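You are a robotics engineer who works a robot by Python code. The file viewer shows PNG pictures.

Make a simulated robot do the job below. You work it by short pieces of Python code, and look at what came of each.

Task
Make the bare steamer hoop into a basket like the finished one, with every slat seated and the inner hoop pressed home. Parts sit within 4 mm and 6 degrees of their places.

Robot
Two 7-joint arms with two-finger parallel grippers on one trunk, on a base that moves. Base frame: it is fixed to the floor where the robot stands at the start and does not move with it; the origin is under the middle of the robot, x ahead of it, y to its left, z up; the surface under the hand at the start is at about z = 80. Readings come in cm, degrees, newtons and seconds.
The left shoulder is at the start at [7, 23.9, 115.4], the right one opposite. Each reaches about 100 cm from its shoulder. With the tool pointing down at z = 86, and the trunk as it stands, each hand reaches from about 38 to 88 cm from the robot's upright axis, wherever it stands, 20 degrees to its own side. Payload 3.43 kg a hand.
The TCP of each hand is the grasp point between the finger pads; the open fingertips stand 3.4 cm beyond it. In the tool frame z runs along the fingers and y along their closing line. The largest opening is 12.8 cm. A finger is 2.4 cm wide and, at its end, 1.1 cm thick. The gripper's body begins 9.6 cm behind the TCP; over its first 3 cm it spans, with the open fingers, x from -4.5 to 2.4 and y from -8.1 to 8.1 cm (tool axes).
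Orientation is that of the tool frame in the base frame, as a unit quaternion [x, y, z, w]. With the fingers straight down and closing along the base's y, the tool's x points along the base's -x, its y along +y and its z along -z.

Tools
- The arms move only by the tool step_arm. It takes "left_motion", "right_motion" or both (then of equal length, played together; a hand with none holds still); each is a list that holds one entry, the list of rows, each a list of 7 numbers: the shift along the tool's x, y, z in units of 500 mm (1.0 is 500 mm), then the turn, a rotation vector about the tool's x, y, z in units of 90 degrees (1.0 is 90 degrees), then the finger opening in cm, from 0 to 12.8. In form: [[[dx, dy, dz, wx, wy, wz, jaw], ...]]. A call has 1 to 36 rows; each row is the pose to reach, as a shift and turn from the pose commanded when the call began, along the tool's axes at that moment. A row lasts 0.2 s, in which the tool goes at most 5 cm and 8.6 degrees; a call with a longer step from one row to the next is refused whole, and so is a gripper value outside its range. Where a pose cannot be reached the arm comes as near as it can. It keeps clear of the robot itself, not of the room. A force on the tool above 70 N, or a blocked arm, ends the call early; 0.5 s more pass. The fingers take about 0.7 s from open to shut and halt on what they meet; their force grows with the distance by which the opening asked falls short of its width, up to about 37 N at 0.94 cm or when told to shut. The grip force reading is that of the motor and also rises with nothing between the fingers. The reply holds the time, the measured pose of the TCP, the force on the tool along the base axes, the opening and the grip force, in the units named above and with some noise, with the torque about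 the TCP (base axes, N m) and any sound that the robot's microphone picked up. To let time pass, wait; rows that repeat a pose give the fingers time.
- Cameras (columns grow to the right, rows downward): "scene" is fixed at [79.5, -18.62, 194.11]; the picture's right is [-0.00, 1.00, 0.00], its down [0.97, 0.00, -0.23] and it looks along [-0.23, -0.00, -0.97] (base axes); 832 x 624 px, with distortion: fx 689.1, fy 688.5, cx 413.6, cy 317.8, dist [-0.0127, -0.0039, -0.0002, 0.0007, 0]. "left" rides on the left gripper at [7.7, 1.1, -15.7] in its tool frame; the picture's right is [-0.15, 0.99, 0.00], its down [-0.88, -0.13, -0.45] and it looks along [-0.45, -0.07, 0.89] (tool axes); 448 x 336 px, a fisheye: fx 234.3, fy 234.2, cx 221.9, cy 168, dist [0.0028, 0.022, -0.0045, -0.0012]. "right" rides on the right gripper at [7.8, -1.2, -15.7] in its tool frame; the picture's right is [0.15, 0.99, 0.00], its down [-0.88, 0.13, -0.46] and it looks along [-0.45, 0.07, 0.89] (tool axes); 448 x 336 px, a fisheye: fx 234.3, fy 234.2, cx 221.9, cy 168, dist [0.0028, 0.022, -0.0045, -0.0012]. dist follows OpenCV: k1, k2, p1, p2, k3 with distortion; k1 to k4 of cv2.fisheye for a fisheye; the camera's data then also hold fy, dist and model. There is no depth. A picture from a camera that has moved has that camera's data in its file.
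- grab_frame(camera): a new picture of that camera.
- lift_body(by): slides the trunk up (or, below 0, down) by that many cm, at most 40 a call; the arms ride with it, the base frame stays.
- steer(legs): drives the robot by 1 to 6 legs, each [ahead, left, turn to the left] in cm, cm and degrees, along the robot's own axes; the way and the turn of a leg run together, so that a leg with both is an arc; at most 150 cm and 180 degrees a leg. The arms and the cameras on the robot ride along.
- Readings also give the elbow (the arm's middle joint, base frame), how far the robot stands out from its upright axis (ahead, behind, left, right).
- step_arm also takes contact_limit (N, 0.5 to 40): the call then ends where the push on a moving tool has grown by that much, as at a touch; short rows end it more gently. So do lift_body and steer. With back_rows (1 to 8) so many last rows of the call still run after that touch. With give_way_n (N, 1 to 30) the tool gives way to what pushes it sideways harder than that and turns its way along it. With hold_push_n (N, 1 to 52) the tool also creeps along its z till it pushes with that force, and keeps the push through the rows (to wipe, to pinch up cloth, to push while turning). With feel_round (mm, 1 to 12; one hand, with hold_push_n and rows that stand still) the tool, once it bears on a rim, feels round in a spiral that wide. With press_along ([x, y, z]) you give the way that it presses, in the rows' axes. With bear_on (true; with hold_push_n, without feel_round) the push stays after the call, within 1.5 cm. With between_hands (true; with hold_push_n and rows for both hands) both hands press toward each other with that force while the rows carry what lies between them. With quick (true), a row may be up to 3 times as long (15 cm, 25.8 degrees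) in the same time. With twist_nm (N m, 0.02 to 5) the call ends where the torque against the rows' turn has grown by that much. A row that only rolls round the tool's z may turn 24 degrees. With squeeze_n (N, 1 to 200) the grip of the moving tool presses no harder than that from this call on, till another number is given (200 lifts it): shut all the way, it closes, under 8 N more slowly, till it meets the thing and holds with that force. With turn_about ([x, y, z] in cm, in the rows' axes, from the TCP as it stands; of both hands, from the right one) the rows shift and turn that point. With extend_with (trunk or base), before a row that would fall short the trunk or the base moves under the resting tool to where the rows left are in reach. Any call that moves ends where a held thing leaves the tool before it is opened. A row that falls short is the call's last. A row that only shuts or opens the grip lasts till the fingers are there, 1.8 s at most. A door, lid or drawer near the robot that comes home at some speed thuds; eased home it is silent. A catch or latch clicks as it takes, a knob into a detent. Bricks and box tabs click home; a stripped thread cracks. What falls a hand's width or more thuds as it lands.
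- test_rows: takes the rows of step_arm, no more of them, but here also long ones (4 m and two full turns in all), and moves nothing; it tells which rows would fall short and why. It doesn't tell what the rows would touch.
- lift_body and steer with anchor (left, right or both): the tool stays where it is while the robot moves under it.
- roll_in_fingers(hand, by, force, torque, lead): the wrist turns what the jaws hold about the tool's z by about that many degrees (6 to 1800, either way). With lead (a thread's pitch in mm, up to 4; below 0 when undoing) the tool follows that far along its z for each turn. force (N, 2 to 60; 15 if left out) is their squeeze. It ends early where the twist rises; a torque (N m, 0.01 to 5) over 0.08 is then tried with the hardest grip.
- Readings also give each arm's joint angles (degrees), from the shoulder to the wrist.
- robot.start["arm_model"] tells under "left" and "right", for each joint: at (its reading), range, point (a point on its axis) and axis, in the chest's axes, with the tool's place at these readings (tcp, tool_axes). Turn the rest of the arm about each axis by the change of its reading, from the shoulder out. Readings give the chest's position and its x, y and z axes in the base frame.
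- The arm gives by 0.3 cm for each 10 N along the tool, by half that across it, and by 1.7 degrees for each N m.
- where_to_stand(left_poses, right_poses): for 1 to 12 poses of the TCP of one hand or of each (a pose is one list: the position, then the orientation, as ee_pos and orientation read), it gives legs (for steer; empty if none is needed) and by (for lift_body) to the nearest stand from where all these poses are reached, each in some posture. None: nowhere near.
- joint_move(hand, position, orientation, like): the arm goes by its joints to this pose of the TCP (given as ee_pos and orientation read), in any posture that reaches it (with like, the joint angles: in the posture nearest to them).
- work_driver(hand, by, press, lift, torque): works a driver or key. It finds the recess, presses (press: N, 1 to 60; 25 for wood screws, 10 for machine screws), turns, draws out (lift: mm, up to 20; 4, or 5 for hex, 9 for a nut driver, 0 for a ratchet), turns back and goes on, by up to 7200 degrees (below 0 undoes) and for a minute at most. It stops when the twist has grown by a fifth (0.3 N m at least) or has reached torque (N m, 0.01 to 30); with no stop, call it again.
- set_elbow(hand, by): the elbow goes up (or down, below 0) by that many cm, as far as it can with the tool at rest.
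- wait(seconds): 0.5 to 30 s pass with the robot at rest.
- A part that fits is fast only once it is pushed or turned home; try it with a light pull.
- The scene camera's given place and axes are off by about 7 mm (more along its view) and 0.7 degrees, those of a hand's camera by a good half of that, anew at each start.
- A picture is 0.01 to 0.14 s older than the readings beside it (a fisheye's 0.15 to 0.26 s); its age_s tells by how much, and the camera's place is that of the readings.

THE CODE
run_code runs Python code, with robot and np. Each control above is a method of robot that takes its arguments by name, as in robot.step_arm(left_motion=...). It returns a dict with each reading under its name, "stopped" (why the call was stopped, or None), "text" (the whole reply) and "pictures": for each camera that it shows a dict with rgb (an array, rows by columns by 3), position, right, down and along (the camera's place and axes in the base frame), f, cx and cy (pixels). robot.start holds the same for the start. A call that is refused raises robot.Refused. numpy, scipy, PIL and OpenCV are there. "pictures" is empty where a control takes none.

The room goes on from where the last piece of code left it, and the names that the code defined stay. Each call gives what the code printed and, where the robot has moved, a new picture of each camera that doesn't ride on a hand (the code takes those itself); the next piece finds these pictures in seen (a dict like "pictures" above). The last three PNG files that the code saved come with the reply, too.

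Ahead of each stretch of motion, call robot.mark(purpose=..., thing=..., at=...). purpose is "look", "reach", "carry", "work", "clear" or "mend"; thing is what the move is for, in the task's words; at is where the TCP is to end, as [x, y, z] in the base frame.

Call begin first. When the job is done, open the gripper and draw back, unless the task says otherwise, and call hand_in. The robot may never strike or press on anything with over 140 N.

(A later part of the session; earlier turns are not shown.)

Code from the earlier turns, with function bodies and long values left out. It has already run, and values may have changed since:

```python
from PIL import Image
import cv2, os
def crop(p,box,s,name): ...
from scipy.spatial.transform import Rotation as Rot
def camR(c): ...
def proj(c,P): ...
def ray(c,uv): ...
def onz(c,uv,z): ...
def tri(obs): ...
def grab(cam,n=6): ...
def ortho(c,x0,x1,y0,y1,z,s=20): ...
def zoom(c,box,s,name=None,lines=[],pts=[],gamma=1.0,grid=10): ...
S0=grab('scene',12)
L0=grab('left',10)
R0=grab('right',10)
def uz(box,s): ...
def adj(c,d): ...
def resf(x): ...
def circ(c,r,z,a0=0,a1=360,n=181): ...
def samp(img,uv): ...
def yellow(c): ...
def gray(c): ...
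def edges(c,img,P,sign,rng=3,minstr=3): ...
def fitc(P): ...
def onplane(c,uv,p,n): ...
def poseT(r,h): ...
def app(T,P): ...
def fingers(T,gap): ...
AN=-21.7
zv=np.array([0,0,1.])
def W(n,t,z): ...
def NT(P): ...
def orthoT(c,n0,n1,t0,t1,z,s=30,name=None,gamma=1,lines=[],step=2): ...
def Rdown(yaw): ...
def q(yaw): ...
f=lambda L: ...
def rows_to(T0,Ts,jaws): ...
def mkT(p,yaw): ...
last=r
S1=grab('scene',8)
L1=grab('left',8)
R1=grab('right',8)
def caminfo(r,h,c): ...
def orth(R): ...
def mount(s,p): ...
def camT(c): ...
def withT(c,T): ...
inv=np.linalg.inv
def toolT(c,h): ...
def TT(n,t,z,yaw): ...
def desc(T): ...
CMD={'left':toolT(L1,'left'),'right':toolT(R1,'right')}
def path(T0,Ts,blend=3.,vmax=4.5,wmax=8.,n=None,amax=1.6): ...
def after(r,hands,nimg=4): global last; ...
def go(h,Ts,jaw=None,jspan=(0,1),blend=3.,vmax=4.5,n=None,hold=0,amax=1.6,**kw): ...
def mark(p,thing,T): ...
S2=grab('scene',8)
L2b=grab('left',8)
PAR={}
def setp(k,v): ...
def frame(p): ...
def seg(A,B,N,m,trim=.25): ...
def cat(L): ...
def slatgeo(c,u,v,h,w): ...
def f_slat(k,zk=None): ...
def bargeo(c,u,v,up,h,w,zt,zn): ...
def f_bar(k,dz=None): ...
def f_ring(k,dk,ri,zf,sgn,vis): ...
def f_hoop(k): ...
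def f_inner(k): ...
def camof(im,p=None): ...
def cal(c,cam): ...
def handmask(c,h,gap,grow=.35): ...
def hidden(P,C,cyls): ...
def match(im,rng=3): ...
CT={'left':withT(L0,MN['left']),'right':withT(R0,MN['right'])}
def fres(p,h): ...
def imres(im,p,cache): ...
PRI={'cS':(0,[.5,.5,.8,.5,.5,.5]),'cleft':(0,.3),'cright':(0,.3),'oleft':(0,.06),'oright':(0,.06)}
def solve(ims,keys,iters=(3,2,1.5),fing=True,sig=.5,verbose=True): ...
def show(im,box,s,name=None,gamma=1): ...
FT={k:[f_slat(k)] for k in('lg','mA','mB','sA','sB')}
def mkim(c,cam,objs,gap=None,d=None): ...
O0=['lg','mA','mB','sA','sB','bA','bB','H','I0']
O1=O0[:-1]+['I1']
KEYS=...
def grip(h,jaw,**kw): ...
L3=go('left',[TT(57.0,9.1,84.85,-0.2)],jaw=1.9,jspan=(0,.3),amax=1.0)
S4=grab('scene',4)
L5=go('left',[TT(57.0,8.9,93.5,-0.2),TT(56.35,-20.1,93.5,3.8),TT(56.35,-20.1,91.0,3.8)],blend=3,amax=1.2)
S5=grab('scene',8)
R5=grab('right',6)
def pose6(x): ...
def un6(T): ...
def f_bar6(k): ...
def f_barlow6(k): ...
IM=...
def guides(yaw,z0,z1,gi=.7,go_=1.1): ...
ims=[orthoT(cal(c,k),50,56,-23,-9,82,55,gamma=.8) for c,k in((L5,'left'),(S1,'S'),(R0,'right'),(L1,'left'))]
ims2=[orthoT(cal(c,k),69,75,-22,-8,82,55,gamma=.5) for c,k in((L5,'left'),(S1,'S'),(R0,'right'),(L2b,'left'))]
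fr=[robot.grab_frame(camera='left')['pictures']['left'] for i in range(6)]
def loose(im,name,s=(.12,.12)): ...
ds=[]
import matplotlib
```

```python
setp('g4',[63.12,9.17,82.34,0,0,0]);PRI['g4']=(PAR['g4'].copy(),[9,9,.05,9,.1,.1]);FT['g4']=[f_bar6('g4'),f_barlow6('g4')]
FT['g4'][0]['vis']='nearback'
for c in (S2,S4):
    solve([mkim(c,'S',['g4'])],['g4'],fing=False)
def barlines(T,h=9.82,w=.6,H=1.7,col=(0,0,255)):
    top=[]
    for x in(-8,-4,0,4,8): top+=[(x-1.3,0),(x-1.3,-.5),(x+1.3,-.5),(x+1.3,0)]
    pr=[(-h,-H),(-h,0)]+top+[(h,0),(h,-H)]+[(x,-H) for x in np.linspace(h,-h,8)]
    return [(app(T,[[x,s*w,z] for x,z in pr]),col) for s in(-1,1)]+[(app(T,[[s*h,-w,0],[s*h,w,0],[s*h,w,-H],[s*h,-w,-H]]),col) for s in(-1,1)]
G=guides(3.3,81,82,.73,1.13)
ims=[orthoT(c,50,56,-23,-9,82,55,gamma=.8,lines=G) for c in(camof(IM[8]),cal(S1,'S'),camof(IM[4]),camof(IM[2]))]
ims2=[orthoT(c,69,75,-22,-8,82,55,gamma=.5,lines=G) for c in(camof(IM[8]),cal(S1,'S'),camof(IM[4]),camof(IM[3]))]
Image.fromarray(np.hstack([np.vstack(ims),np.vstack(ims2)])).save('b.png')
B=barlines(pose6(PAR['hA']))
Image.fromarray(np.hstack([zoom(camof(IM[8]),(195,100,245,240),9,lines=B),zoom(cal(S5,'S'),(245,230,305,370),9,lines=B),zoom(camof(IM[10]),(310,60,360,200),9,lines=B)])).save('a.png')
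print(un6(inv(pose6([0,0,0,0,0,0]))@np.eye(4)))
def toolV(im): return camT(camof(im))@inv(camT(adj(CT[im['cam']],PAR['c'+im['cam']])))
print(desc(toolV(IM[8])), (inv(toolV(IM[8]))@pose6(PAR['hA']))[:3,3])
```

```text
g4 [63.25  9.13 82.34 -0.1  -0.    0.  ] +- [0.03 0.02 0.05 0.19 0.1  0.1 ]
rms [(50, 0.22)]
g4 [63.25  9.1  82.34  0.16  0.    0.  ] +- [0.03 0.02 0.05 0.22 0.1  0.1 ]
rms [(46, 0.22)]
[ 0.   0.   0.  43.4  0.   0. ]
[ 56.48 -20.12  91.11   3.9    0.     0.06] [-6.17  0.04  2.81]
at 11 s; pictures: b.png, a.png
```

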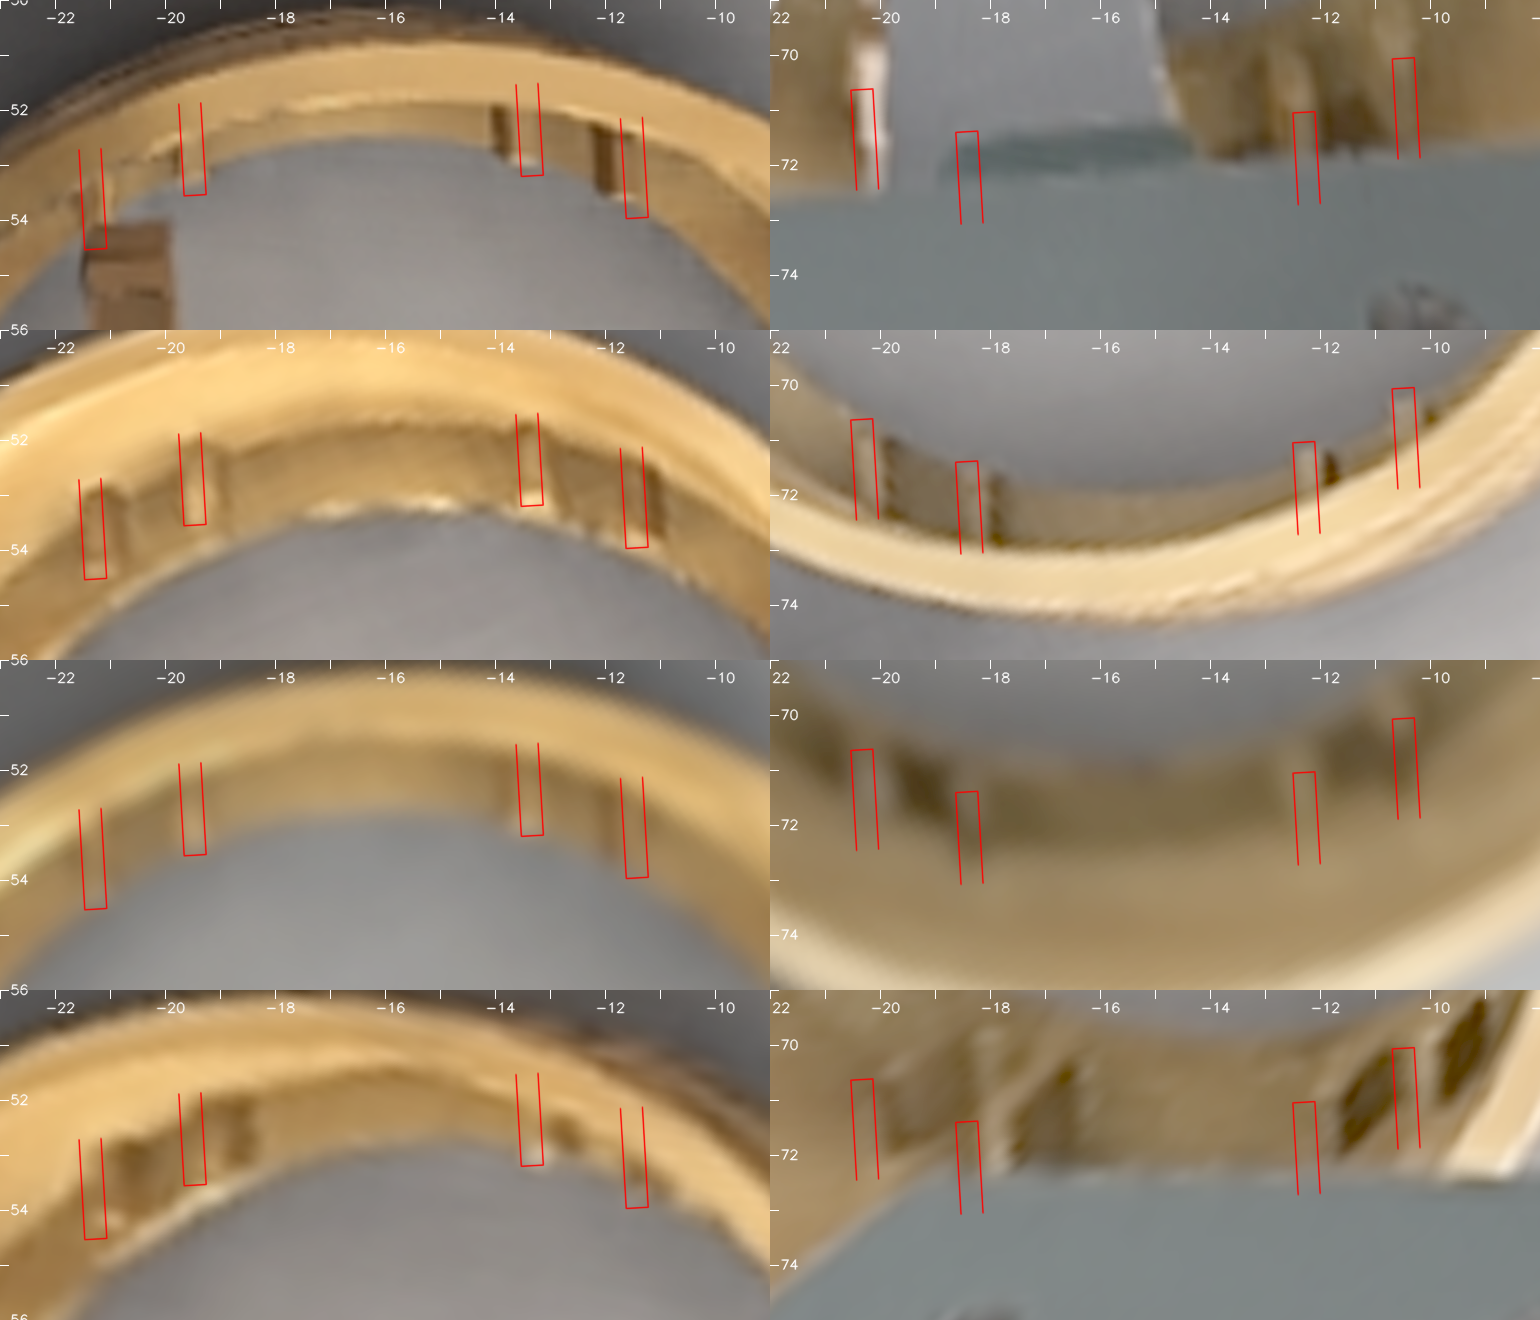

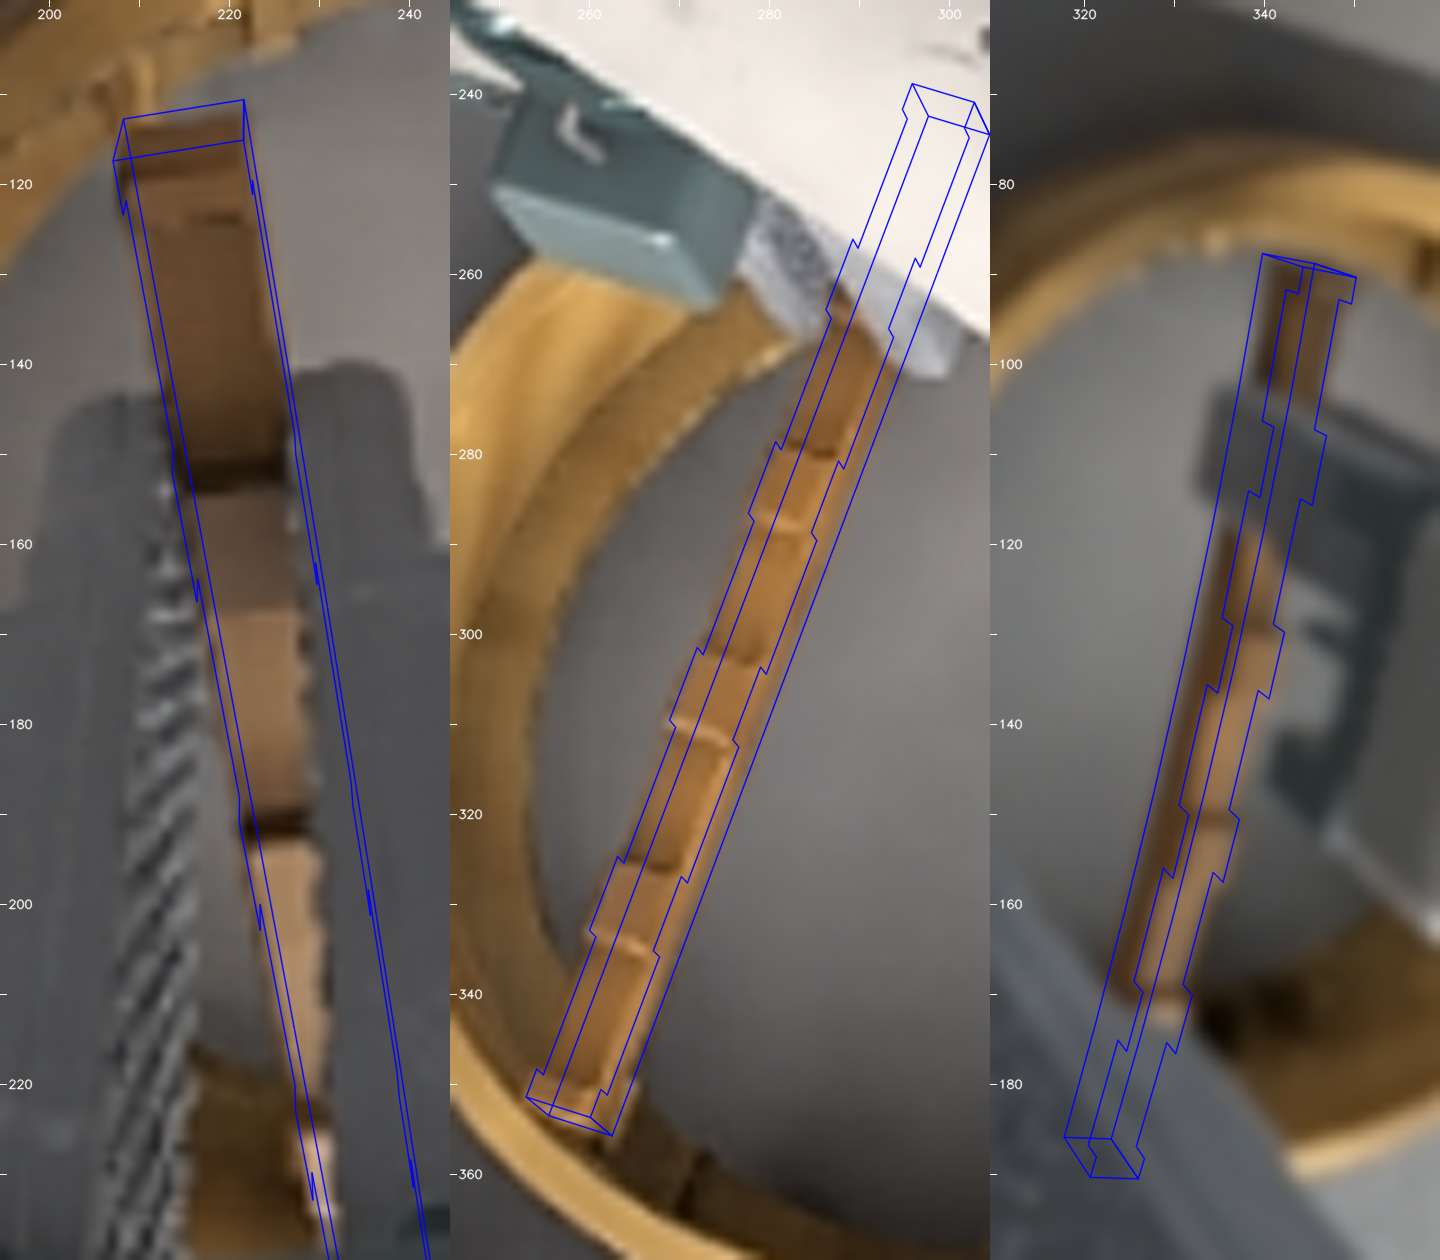

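```python
HY=3.3
L6=go('left',[TT(56.14,-20.19,90.2,2.75),TT(56.14,-20.19,86.4,2.75)],blend=.4,amax=.5,hold=1)
S6=grab('scene',8);R6=grab('right',6)
setp('bh',1.6)
def f_teeth6(k):
    # top edges of the teeth that face the camera
    def f(p):
        T=pose6(p[k]); c,u,v=T[:3,3],T[:3,0],T[:3,1]; e=p['nw'][0]
        return cat([seg(c+(x+s*e)*u-.5*v,c+(x+s*e)*u+.5*v,-s*u,4) for x in(-8,-4,0,4,8) for s in(-1,1)])
    return dict(f=f,ch='R',vis='front',k=k)
setp('nw',1.3)
setp('h6',[62.52,-19.87,83.7,3.3,-.3,0]);PRI['h6']=(PAR['h6'].copy(),[9,9,.3,9,.5,.3]);FT['h6']=[f_bar6('h6'),f_barlow6('h6'),f_teeth6('h6')]
i6=[loose(mkim(L6,'left',['H','h6'],1.12),'e11'),mkim(S6,'S',['h6']),loose(mkim(R6,'right',['h6','H','lg','mA'],12.8),'e12')]
solve(i6,['h6','e11','e12','nw'],fing=False)
print(desc(toolV(i6[0])), (inv(toolV(i6[0]))@pose6(PAR['h6']))[:3,3])
B=barlines(pose6(PAR['h6']),H=1.6)+guides(HY,81,81.6,.73,1.13)
Image.fromarray(np.hstack([zoom(camof(i6[0]),(185,90,255,240),8,lines=B),zoom(cal(S6,'S'),(250,225,310,375),8,lines=B,gamma=.7),zoom(camof(i6[2]),(300,55,350,205),8,lines=B)])).save('a.png')
Image.fromarray(np.hstack([zoom(camof(i6[0]),(185,90,255,240),8),zoom(cal(S6,'S'),(250,225,310,375),8,gamma=.7),zoom(camof(i6[2]),(300,55,350,205),8)])).save('b.png')
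```

```text
left cmd  [ 56.14 -20.19  86.4    2.75  -0.    -0.  ]
     read [ 56.2  -20.18  86.56   2.81   0.16  -0.2 ]
     cam  [ 56.09 -20.08  86.47   2.89   0.18  -0.07]
     F [ 0.61 -0.19 -0.4 ] M [ 0.01  0.   -0.01] gap 1.12 grip 24.5 q [85.4, -2.7, -93.2, 100.1, -95.1, 87.9, -73.8]
t 12.8 stopped: None ["left joints allow a turn about the tool's z of: [90.0, -250.0]"]
h6 [ 62.61 -19.8   83.83   3.07  -0.35  -0.09] +- [0.03 0.02 0.06 0.2  0.43 0.3 ]
e11 [-0.02  0.21 -0.04 -0.1  -0.02 -0.  ] +- [0.05 0.05 0.03 0.11 0.1  0.11]
e12 [ 0.02  0.05  0.01 -0.03 -0.02  0.11] +- [0.07 0.08 0.08 0.08 0.07 0.07]
nw [1.41] +- [0.03]
rms [(50, 0.21), (52, 0.37), (151, 0.23)]
[ 56.28 -20.12  86.62   2.88   0.08  -0.04] [-6.34  0.    2.78]
at 13 s; pictures: scene, a.png, b.png
```

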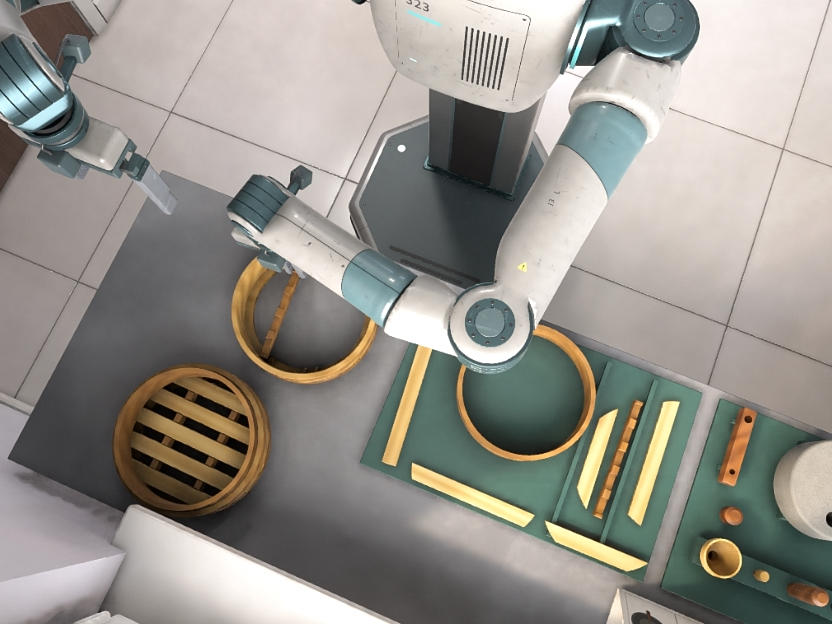

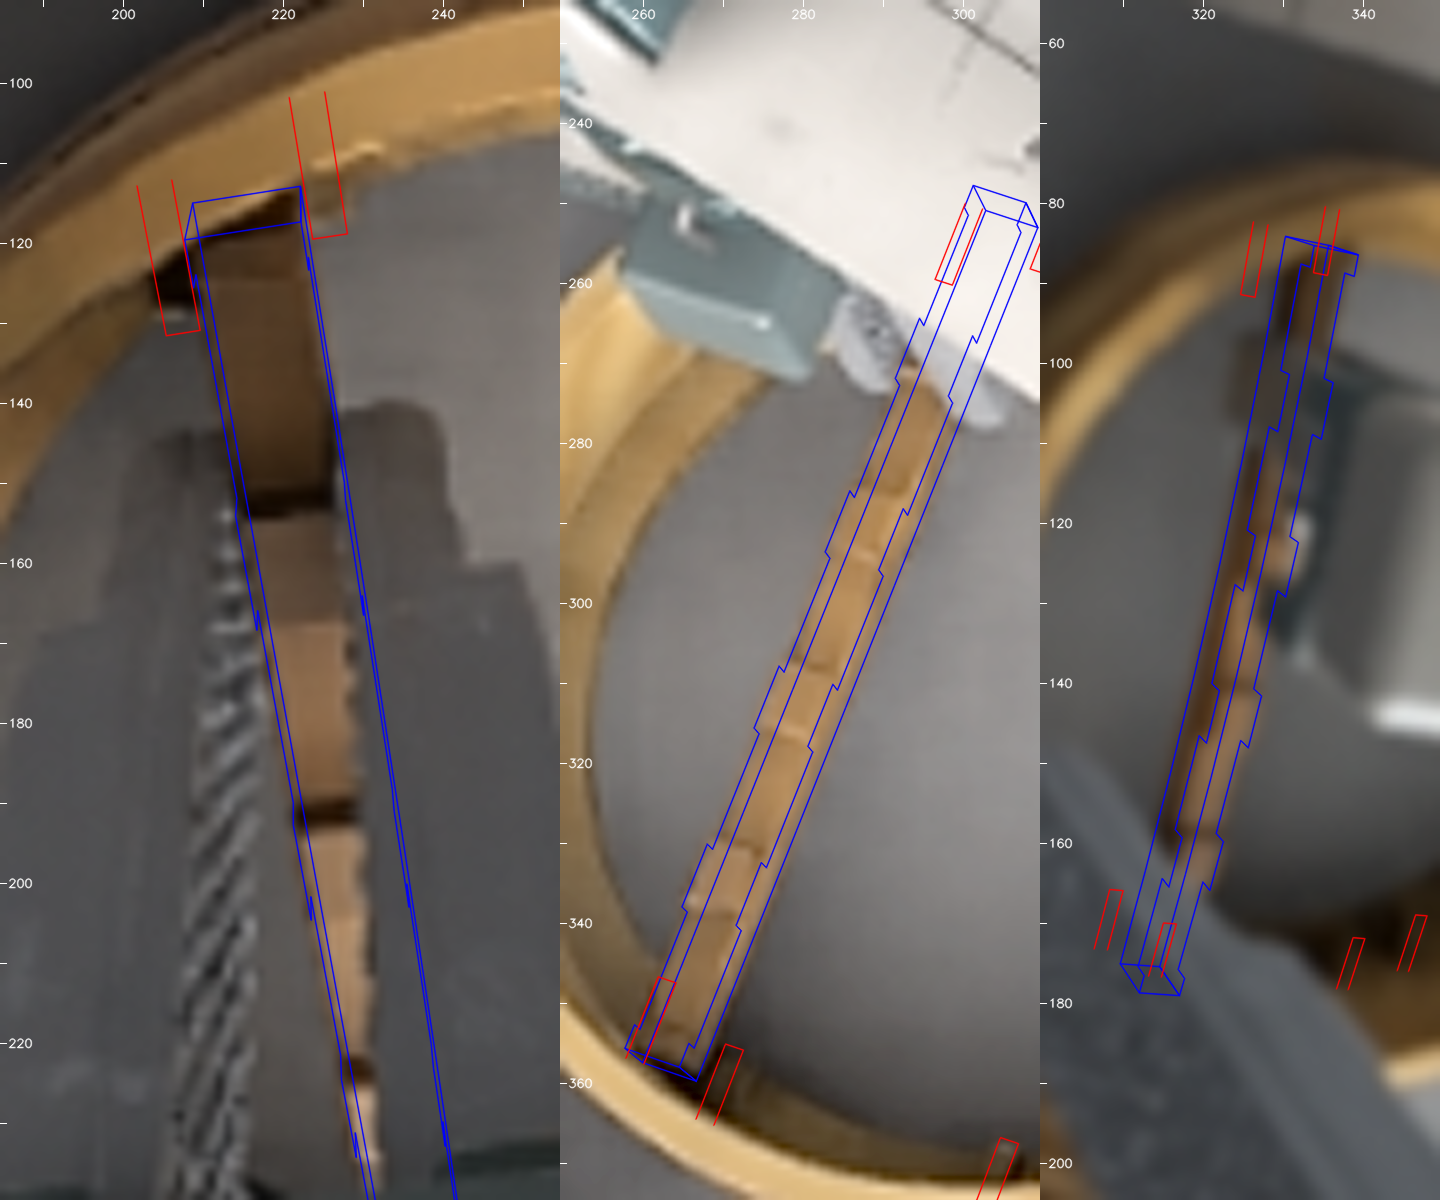

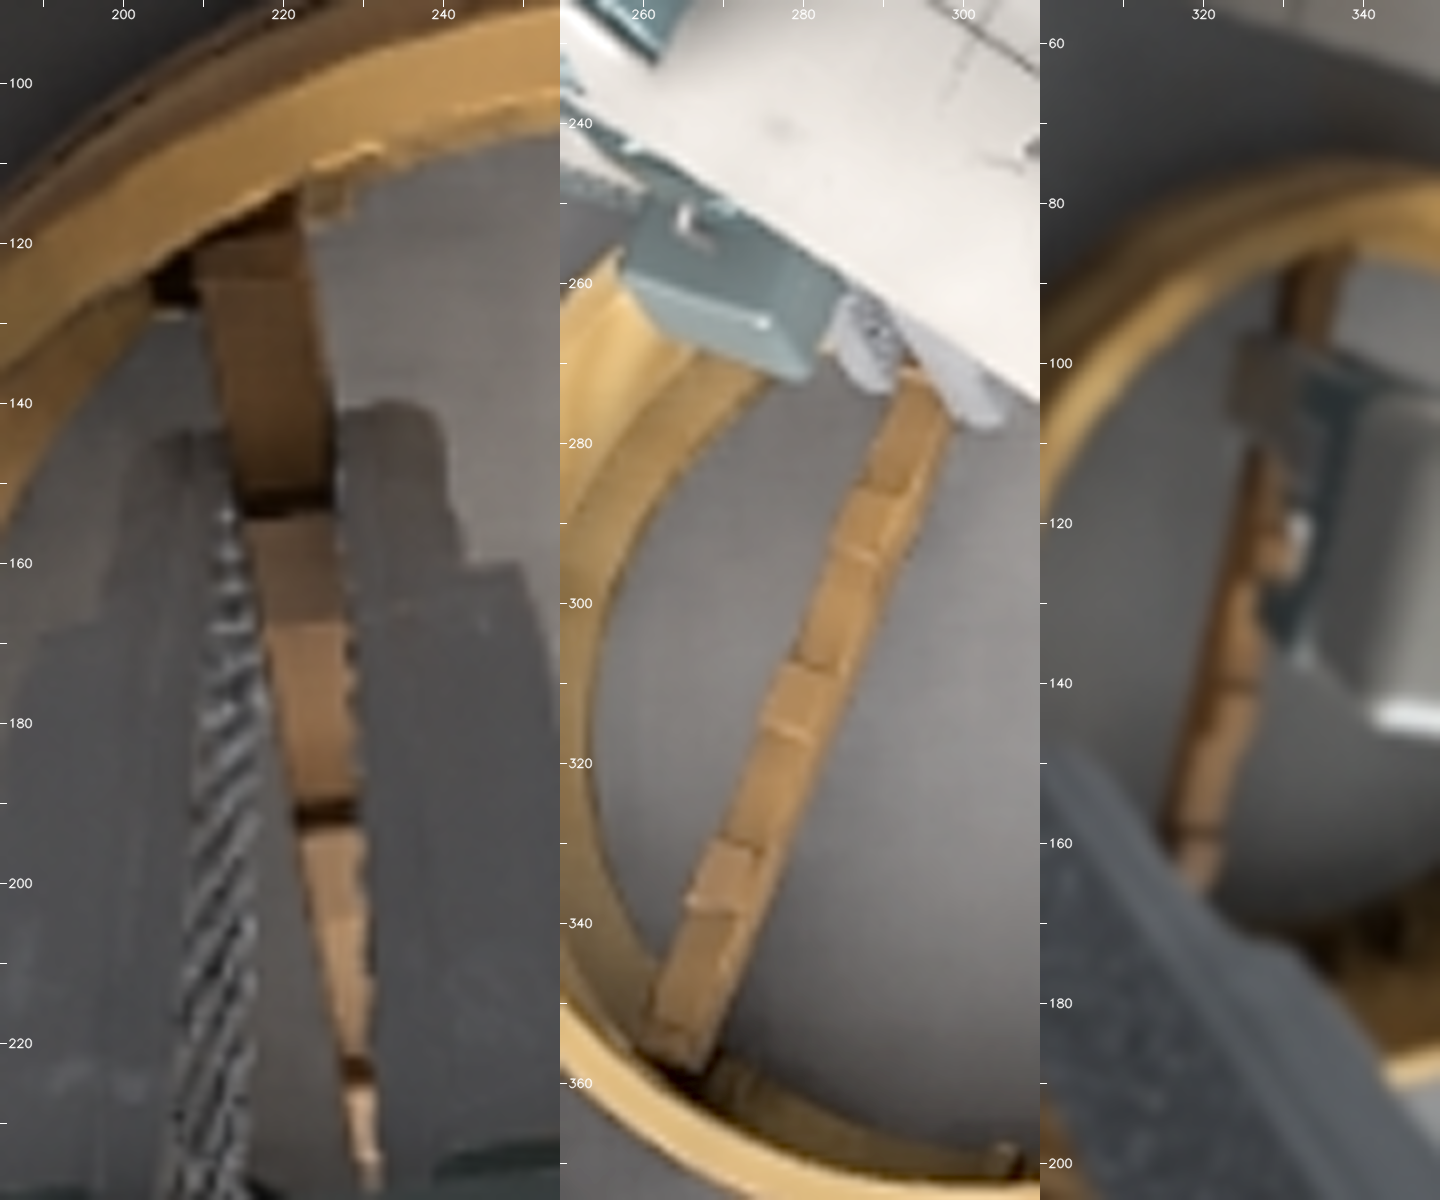

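```python
L7=go('left',[TT(56.07,-20.24,86.1,2.8),TT(56.07,-20.24,84.8,2.8)],blend=.1,vmax=.25,amax=.25,contact_limit=3)
S7=grab('scene',8);R7=grab('right',6)
setp('h7',[62.52,-19.87,82.4,3.3,-.3,0]);PRI['h7']=(PAR['h7'].copy(),[9,9,.5,9,1.5,.3]);FT['h7']=[f_bar6('h7'),f_barlow6('h7'),f_teeth6('h7')]
i7=[loose(mkim(L7,'left',['H','h7'],1.12),'e13'),mkim(S7,'S',['h7']),loose(mkim(R7,'right',['h7','H','lg','mA'],12.8),'e14')]
solve(i7,['h7','e13','e14'],fing=False)
print(desc(toolV(i7[0])), (inv(toolV(i7[0]))@pose6(PAR['h7']))[:3,3])
B=barlines(pose6(PAR['h7']),H=1.6)+guides(HY,81,81.6,.73,1.13)
Image.fromarray(np.hstack([zoom(camof(i7[0]),(185,90,255,240),8),zoom(cal(S7,'S'),(250,225,310,375),8,gamma=.6),zoom(camof(i7[2]),(300,55,350,205),8,lines=B)])).save('b.png')
```

```text
left cmd  [ 56.07 -20.24  84.8    2.8   -0.    -0.  ]
     read [ 56.07 -20.16  84.85   2.81   0.14  -0.09]
     cam  [ 56.13 -20.2   84.92   2.86   0.06  -0.01]
     F [-0.22 -0.52  2.5 ] M [-0.07 -0.21  0.01] gap 1.12 grip 24.5 q [84.2, -2.8, -94.4, 99.9, -96.6, 86.9, -73.7]
t 14.6 stopped: None ["left joints allow a turn about the tool's z of: [90.0, -250.0]"]
h7 [ 62.44 -19.89  82.12   3.42  -1.1   -0.09] +- [0.04 0.02 0.06 0.22 0.62 0.3 ]
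e13 [-0.01  0.05 -0.13 -0.03 -0.   -0.02] +- [0.05 0.05 0.03 0.11 0.1  0.11]
e14 [ 0.03  0.12  0.04 -0.05 -0.03  0.01] +- [0.07 0.08 0.08 0.09 0.07 0.06]
rms [(41, 0.3), (47, 0.55), (155, 0.29)]
[ 56.12 -20.21  85.06   2.88   0.03   0.  ] [-6.32 -0.    2.94]
at 15 s; pictures: scene, b.png
```

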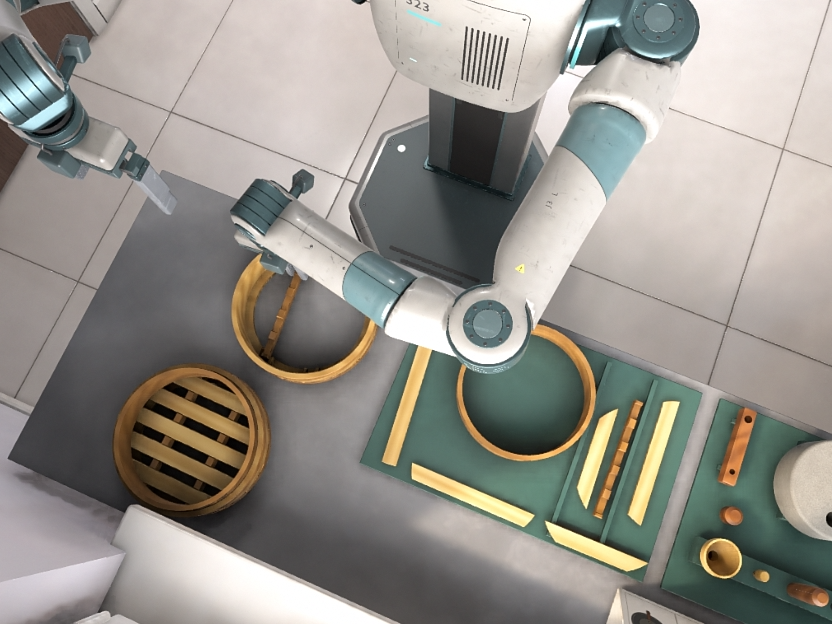

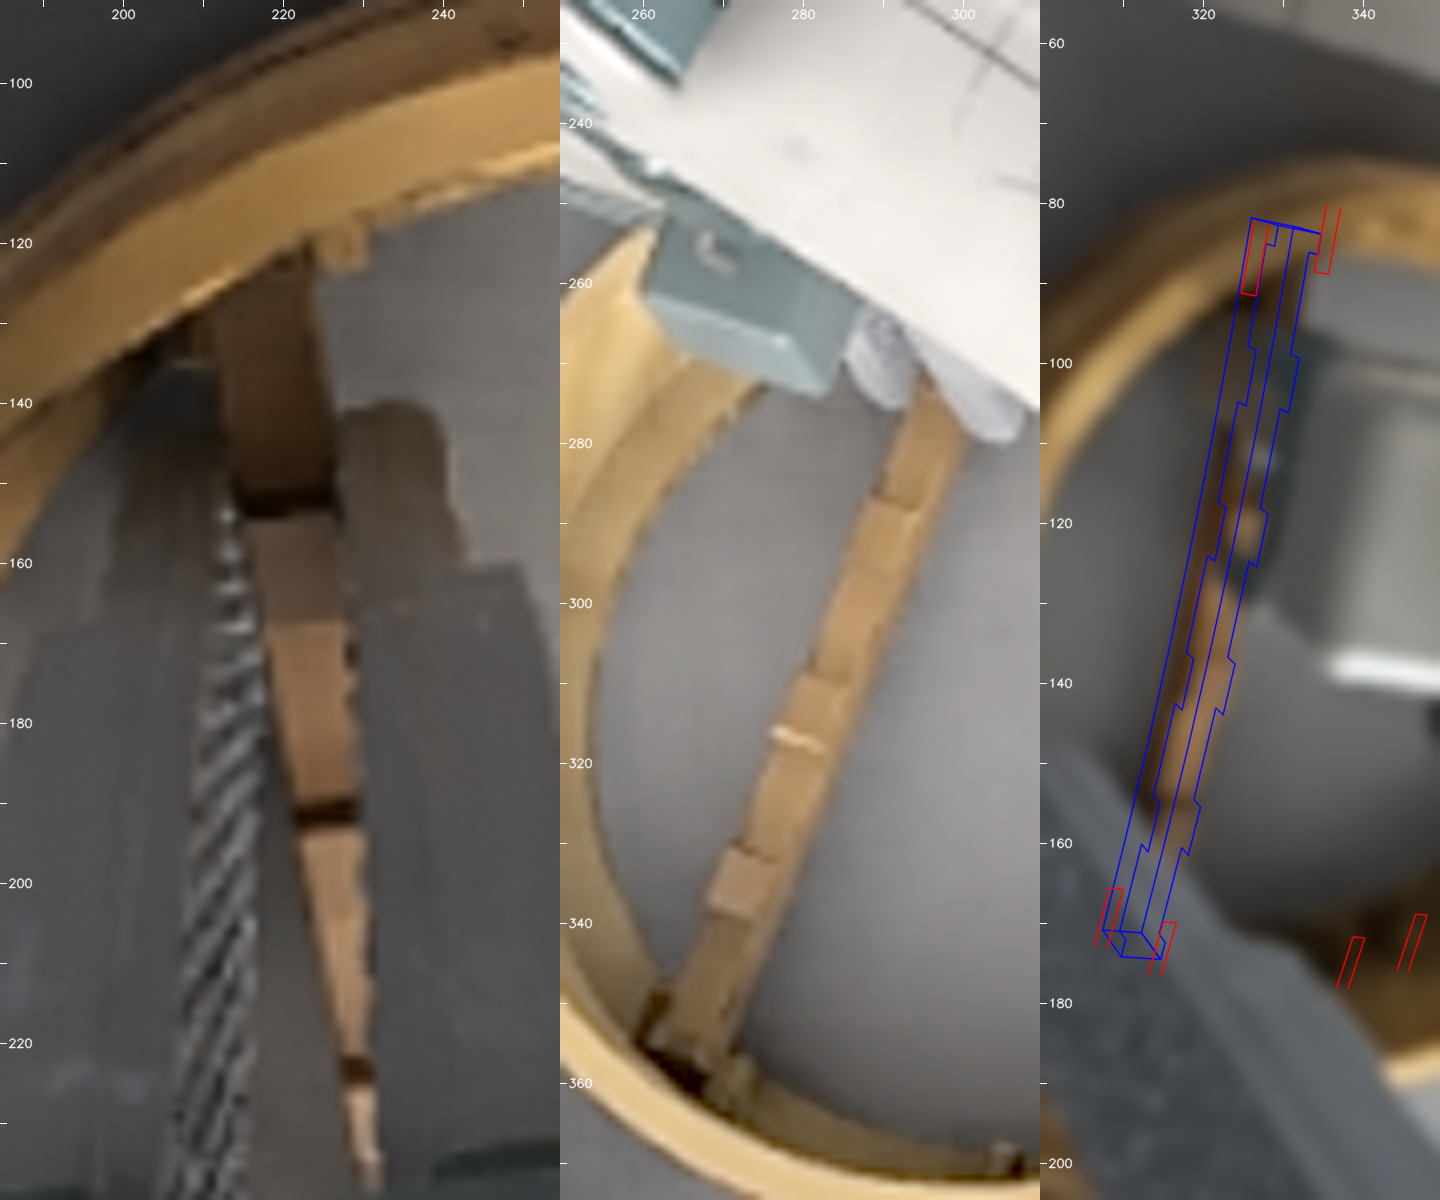

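```python
mark('clear','first cross bar',TT(56.07,-20.24,92,2.8))
grip('left',1.9)
mark('reach','second cross bar',TT(63.8,40.05,84.8,-1.4))
L8=go('left',[TT(56.07,-20.24,93.5,2.8),TT(63.8,40.05,93.5,-1.4),TT(63.8,40.05,87.2,-1.4)],blend=3,amax=1.2,hold=1)
S8=grab('scene',8);R8=grab('right',6)
setp('pA',[62.5,-19.87,82.25,3.3,0,0]);PRI['pA']=(PAR['pA'].copy(),[9,9,.5,9,1.5,.3]);FT['pA']=[f_bar6('pA'),f_barlow6('pA'),f_teeth6('pA')]
setp('qB',[65.8,40.03,82.3,-1.4,0,0]);PRI['qB']=(PAR['qB'].copy(),[9,9,.5,9,.1,.1]);FT['qB']=[f_bar6('qB'),f_barlow6('qB'),f_teeth6('qB')]
FT['qB'][0]['vis']='nearback'
i8=[loose(mkim(L8,'left',['I1','sA','mB','qB'],1.9),'e15'),mkim(S8,'S',['pA']),loose(mkim(R8,'right',['pA','H','lg','mA'],12.8),'e16'),mkim(S7,'S',['qB'])]
solve(i8,['pA','qB','e15','e16'],fing=False)
print(desc(toolV(i8[0])))
show(i8[0],(60,60,380,260),4.8,'a.png')
orthoT(cal(S8,'S'),49,76,-29,-2,81.6,45,'b.png',gamma=.6);
```

```text
left cmd  [ 56.07 -20.24  84.8    2.8   -0.    -0.  ]
     read [ 56.04 -20.31  84.87   2.81   0.16  -0.2 ]
     cam  [ 55.93 -20.21  84.88   2.94   0.08  -0.03]
     F [-1.32 -0.74 -0.3 ] M [-0.01 -0.01  0.  ] gap 1.93 grip 0.1 q [84.1, -2.9, -94.5, 99.8, -96.6, 86.9, -73.7]
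t 15.2 stopped: None ["left joints allow a turn about the tool's z of: [90.0, -250.0]"]
left cmd  [63.8  40.05 87.2  -1.4  -0.   -0.  ]
     read [63.64 39.98 87.24 -1.48 -0.27  0.19]
     cam  [63.58 40.02 87.28 -1.47 -0.14  0.26]
     F [ 0.13 -0.06  0.1 ] M [-0.    0.03  0.02] gap 1.93 grip 0.0 q [84.1, 71.1, -89.4, 109.3, -93.5, 85.6, -142.9]
t 20.7 stopped: None ["left joints allow a turn about the tool's z of: [30.0, -310.0]"]
pA [ 62.47 -19.88  82.13   3.17  -0.73  -0.12] +- [0.03 0.02 0.05 0.19 0.5  0.3 ]
qB [65.75 40.05 82.3  -1.33 -0.    0.02] +- [0.02 0.01 0.04 0.1  0.1  0.1 ]
e15 [ 0.04 -0.04 -0.   -0.01  0.03 -0.02] +- [0.02 0.03 0.02 0.07 0.05 0.04]
e16 [-0.    0.13  0.07 -0.11 -0.09  0.01] +- [0.06 0.08 0.08 0.08 0.07 0.06]
rms [(196, 0.17), (63, 0.62), (230, 0.28), (76, 0.69)]
[63.55 40.07 87.26 -1.44 -0.15  0.24]
at 21 s; pictures: scene, a.png, b.png
```

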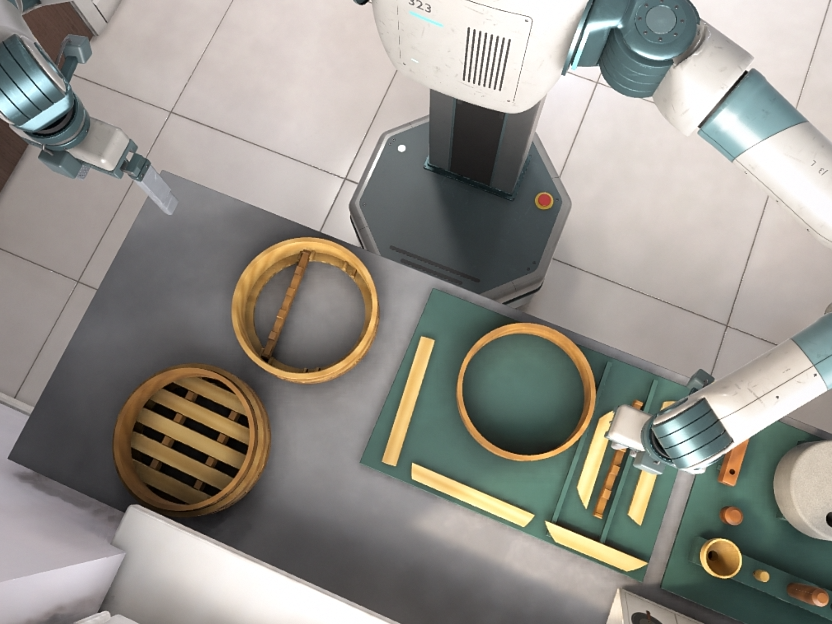

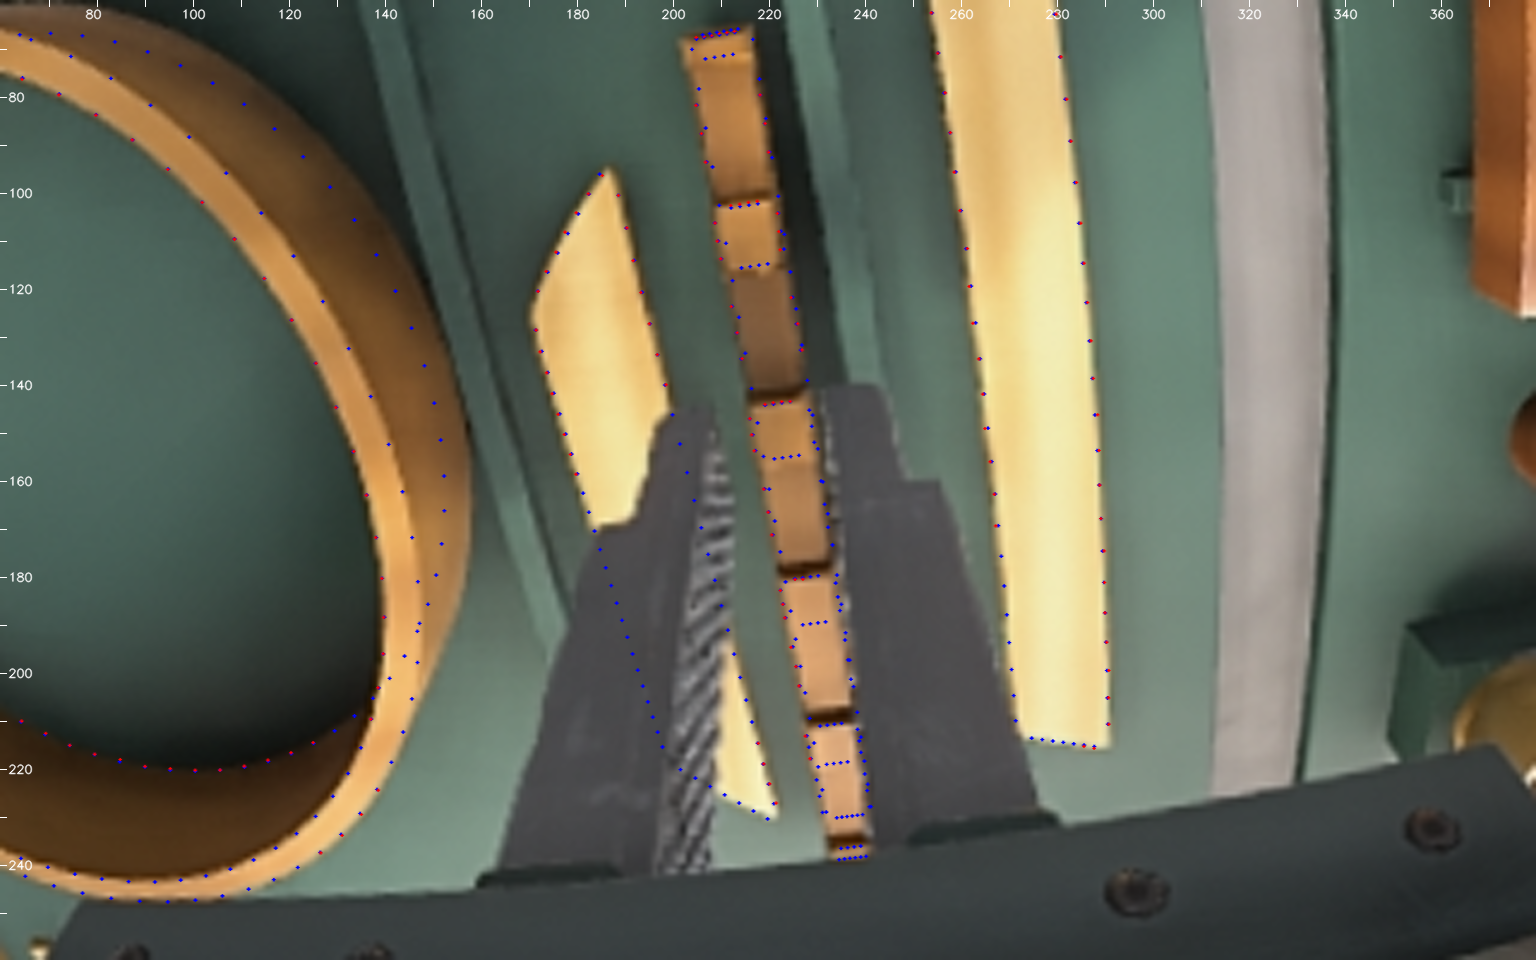

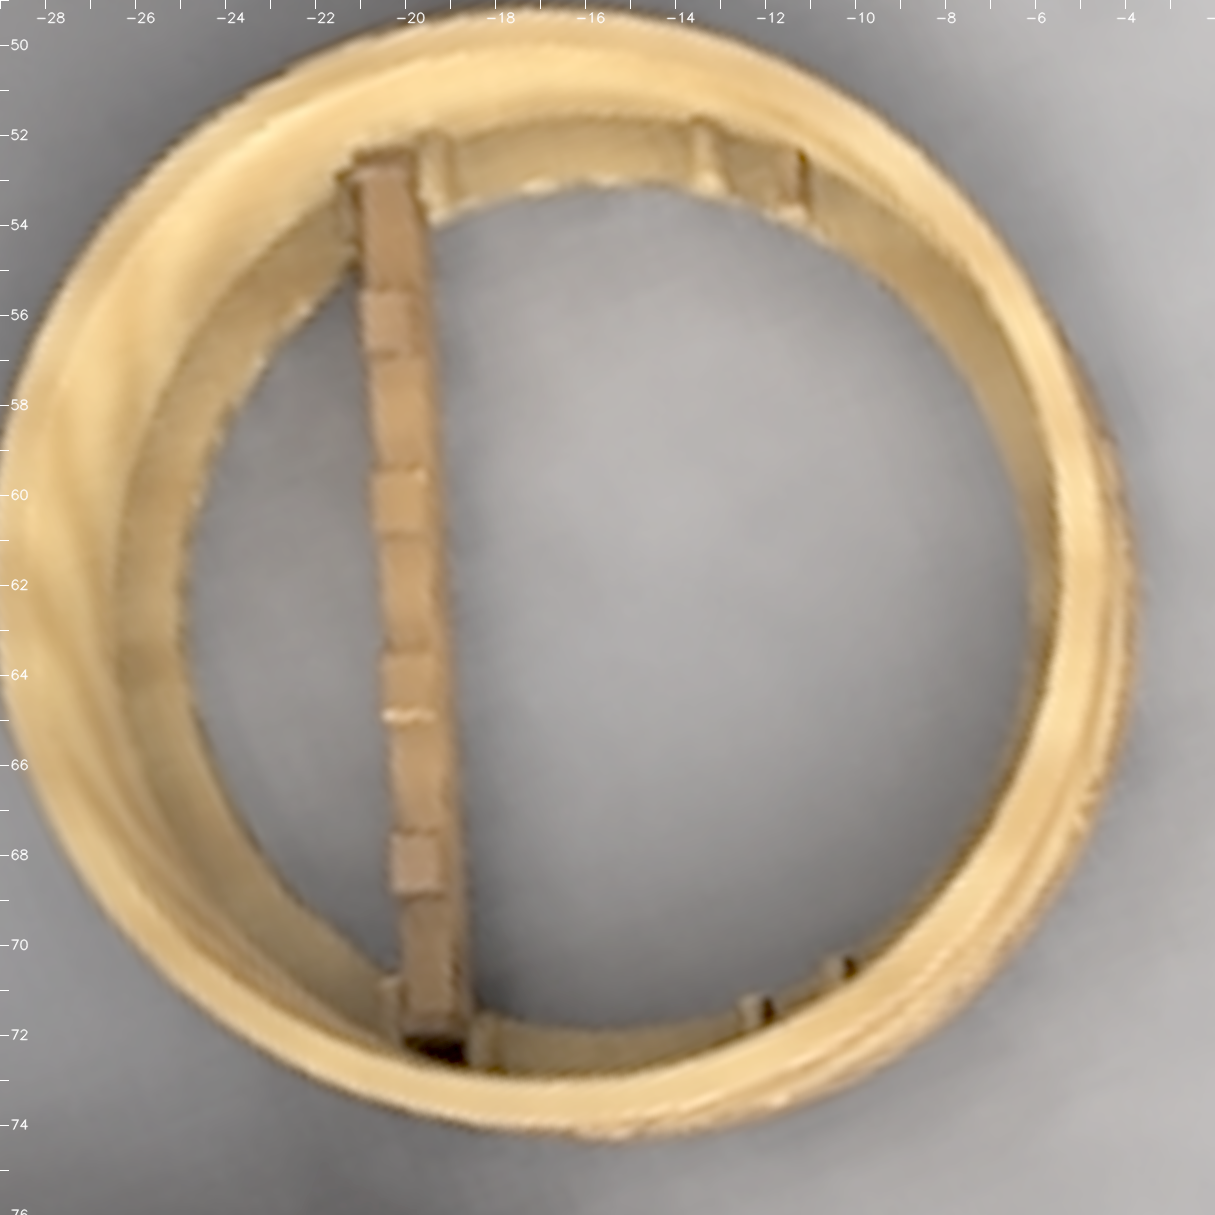

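```python
L9=go('left',[TT(63.95,40.08,84.8,-1.35)],vmax=.6,amax=.5,contact_limit=3)
assert not last['stopped']
L10=grip('left',0,squeeze_n=25)
Image.fromarray(np.hstack([zoom(L9,(150,60,300,250),5),zoom(L10,(150,60,300,250),5)])).save('a.png')
```

```text
left cmd  [63.95 40.08 84.8  -1.35 -0.   -0.  ]
     read [63.99 39.99 85.04 -1.48 -0.15  0.21]
     cam  [63.91 40.02 84.81 -1.45 -0.11  0.21]
     F [-0.34 -0.78  0.7 ] M [-0.01 -0.02  0.  ] gap 1.93 grip 0.1 q [81.9, 70.5, -90.0, 108.4, -95.0, 83.3, -143.0]
t 22.6 stopped: stopped in row 6 (left hand): the force on the tool changed by as much as was asked; the commanded pose now lies on the row's line, as far along as the tool got ["left joints allow a turn about the tool's z of: [30.0, -310.0]", "stopped in row 6 (left hand): the force on the tool changed by as much as was asked; the commanded pose now lies on the row's line, as far along as the tool got"]
Traceback (most recent call last):
  File "code26", line 3, in <module>
    assert not last['stopped']
           ^^^^^^^^^^^^^^^^^^^
AssertionError
at 23 s; pictures: scene
```

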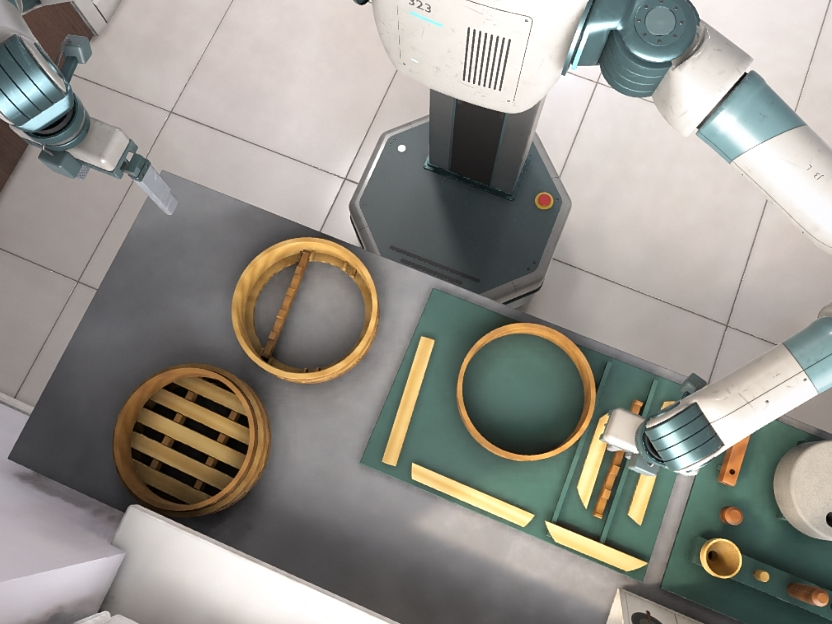

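```python
CMD['left']=TT(63.95,40.08,84.9,-1.35)
i9=[loose(mkim(L9,'left',['I1','sA','mB','qB'],1.9),'e17')]
solve(i9,['e17'],fing=False); print(desc(toolV(i9[0])))
show(i9[0],(60,40,380,260),4.8,'a.png');
```

```text
e17 [-0.04  0.   -0.26  0.01  0.04 -0.02] +- [0.02 0.03 0.02 0.07 0.05 0.04]
rms [(174, 0.23)]
[63.79 40.01 85.04 -1.42 -0.11  0.18]
at 23 s; pictures: a.png
```

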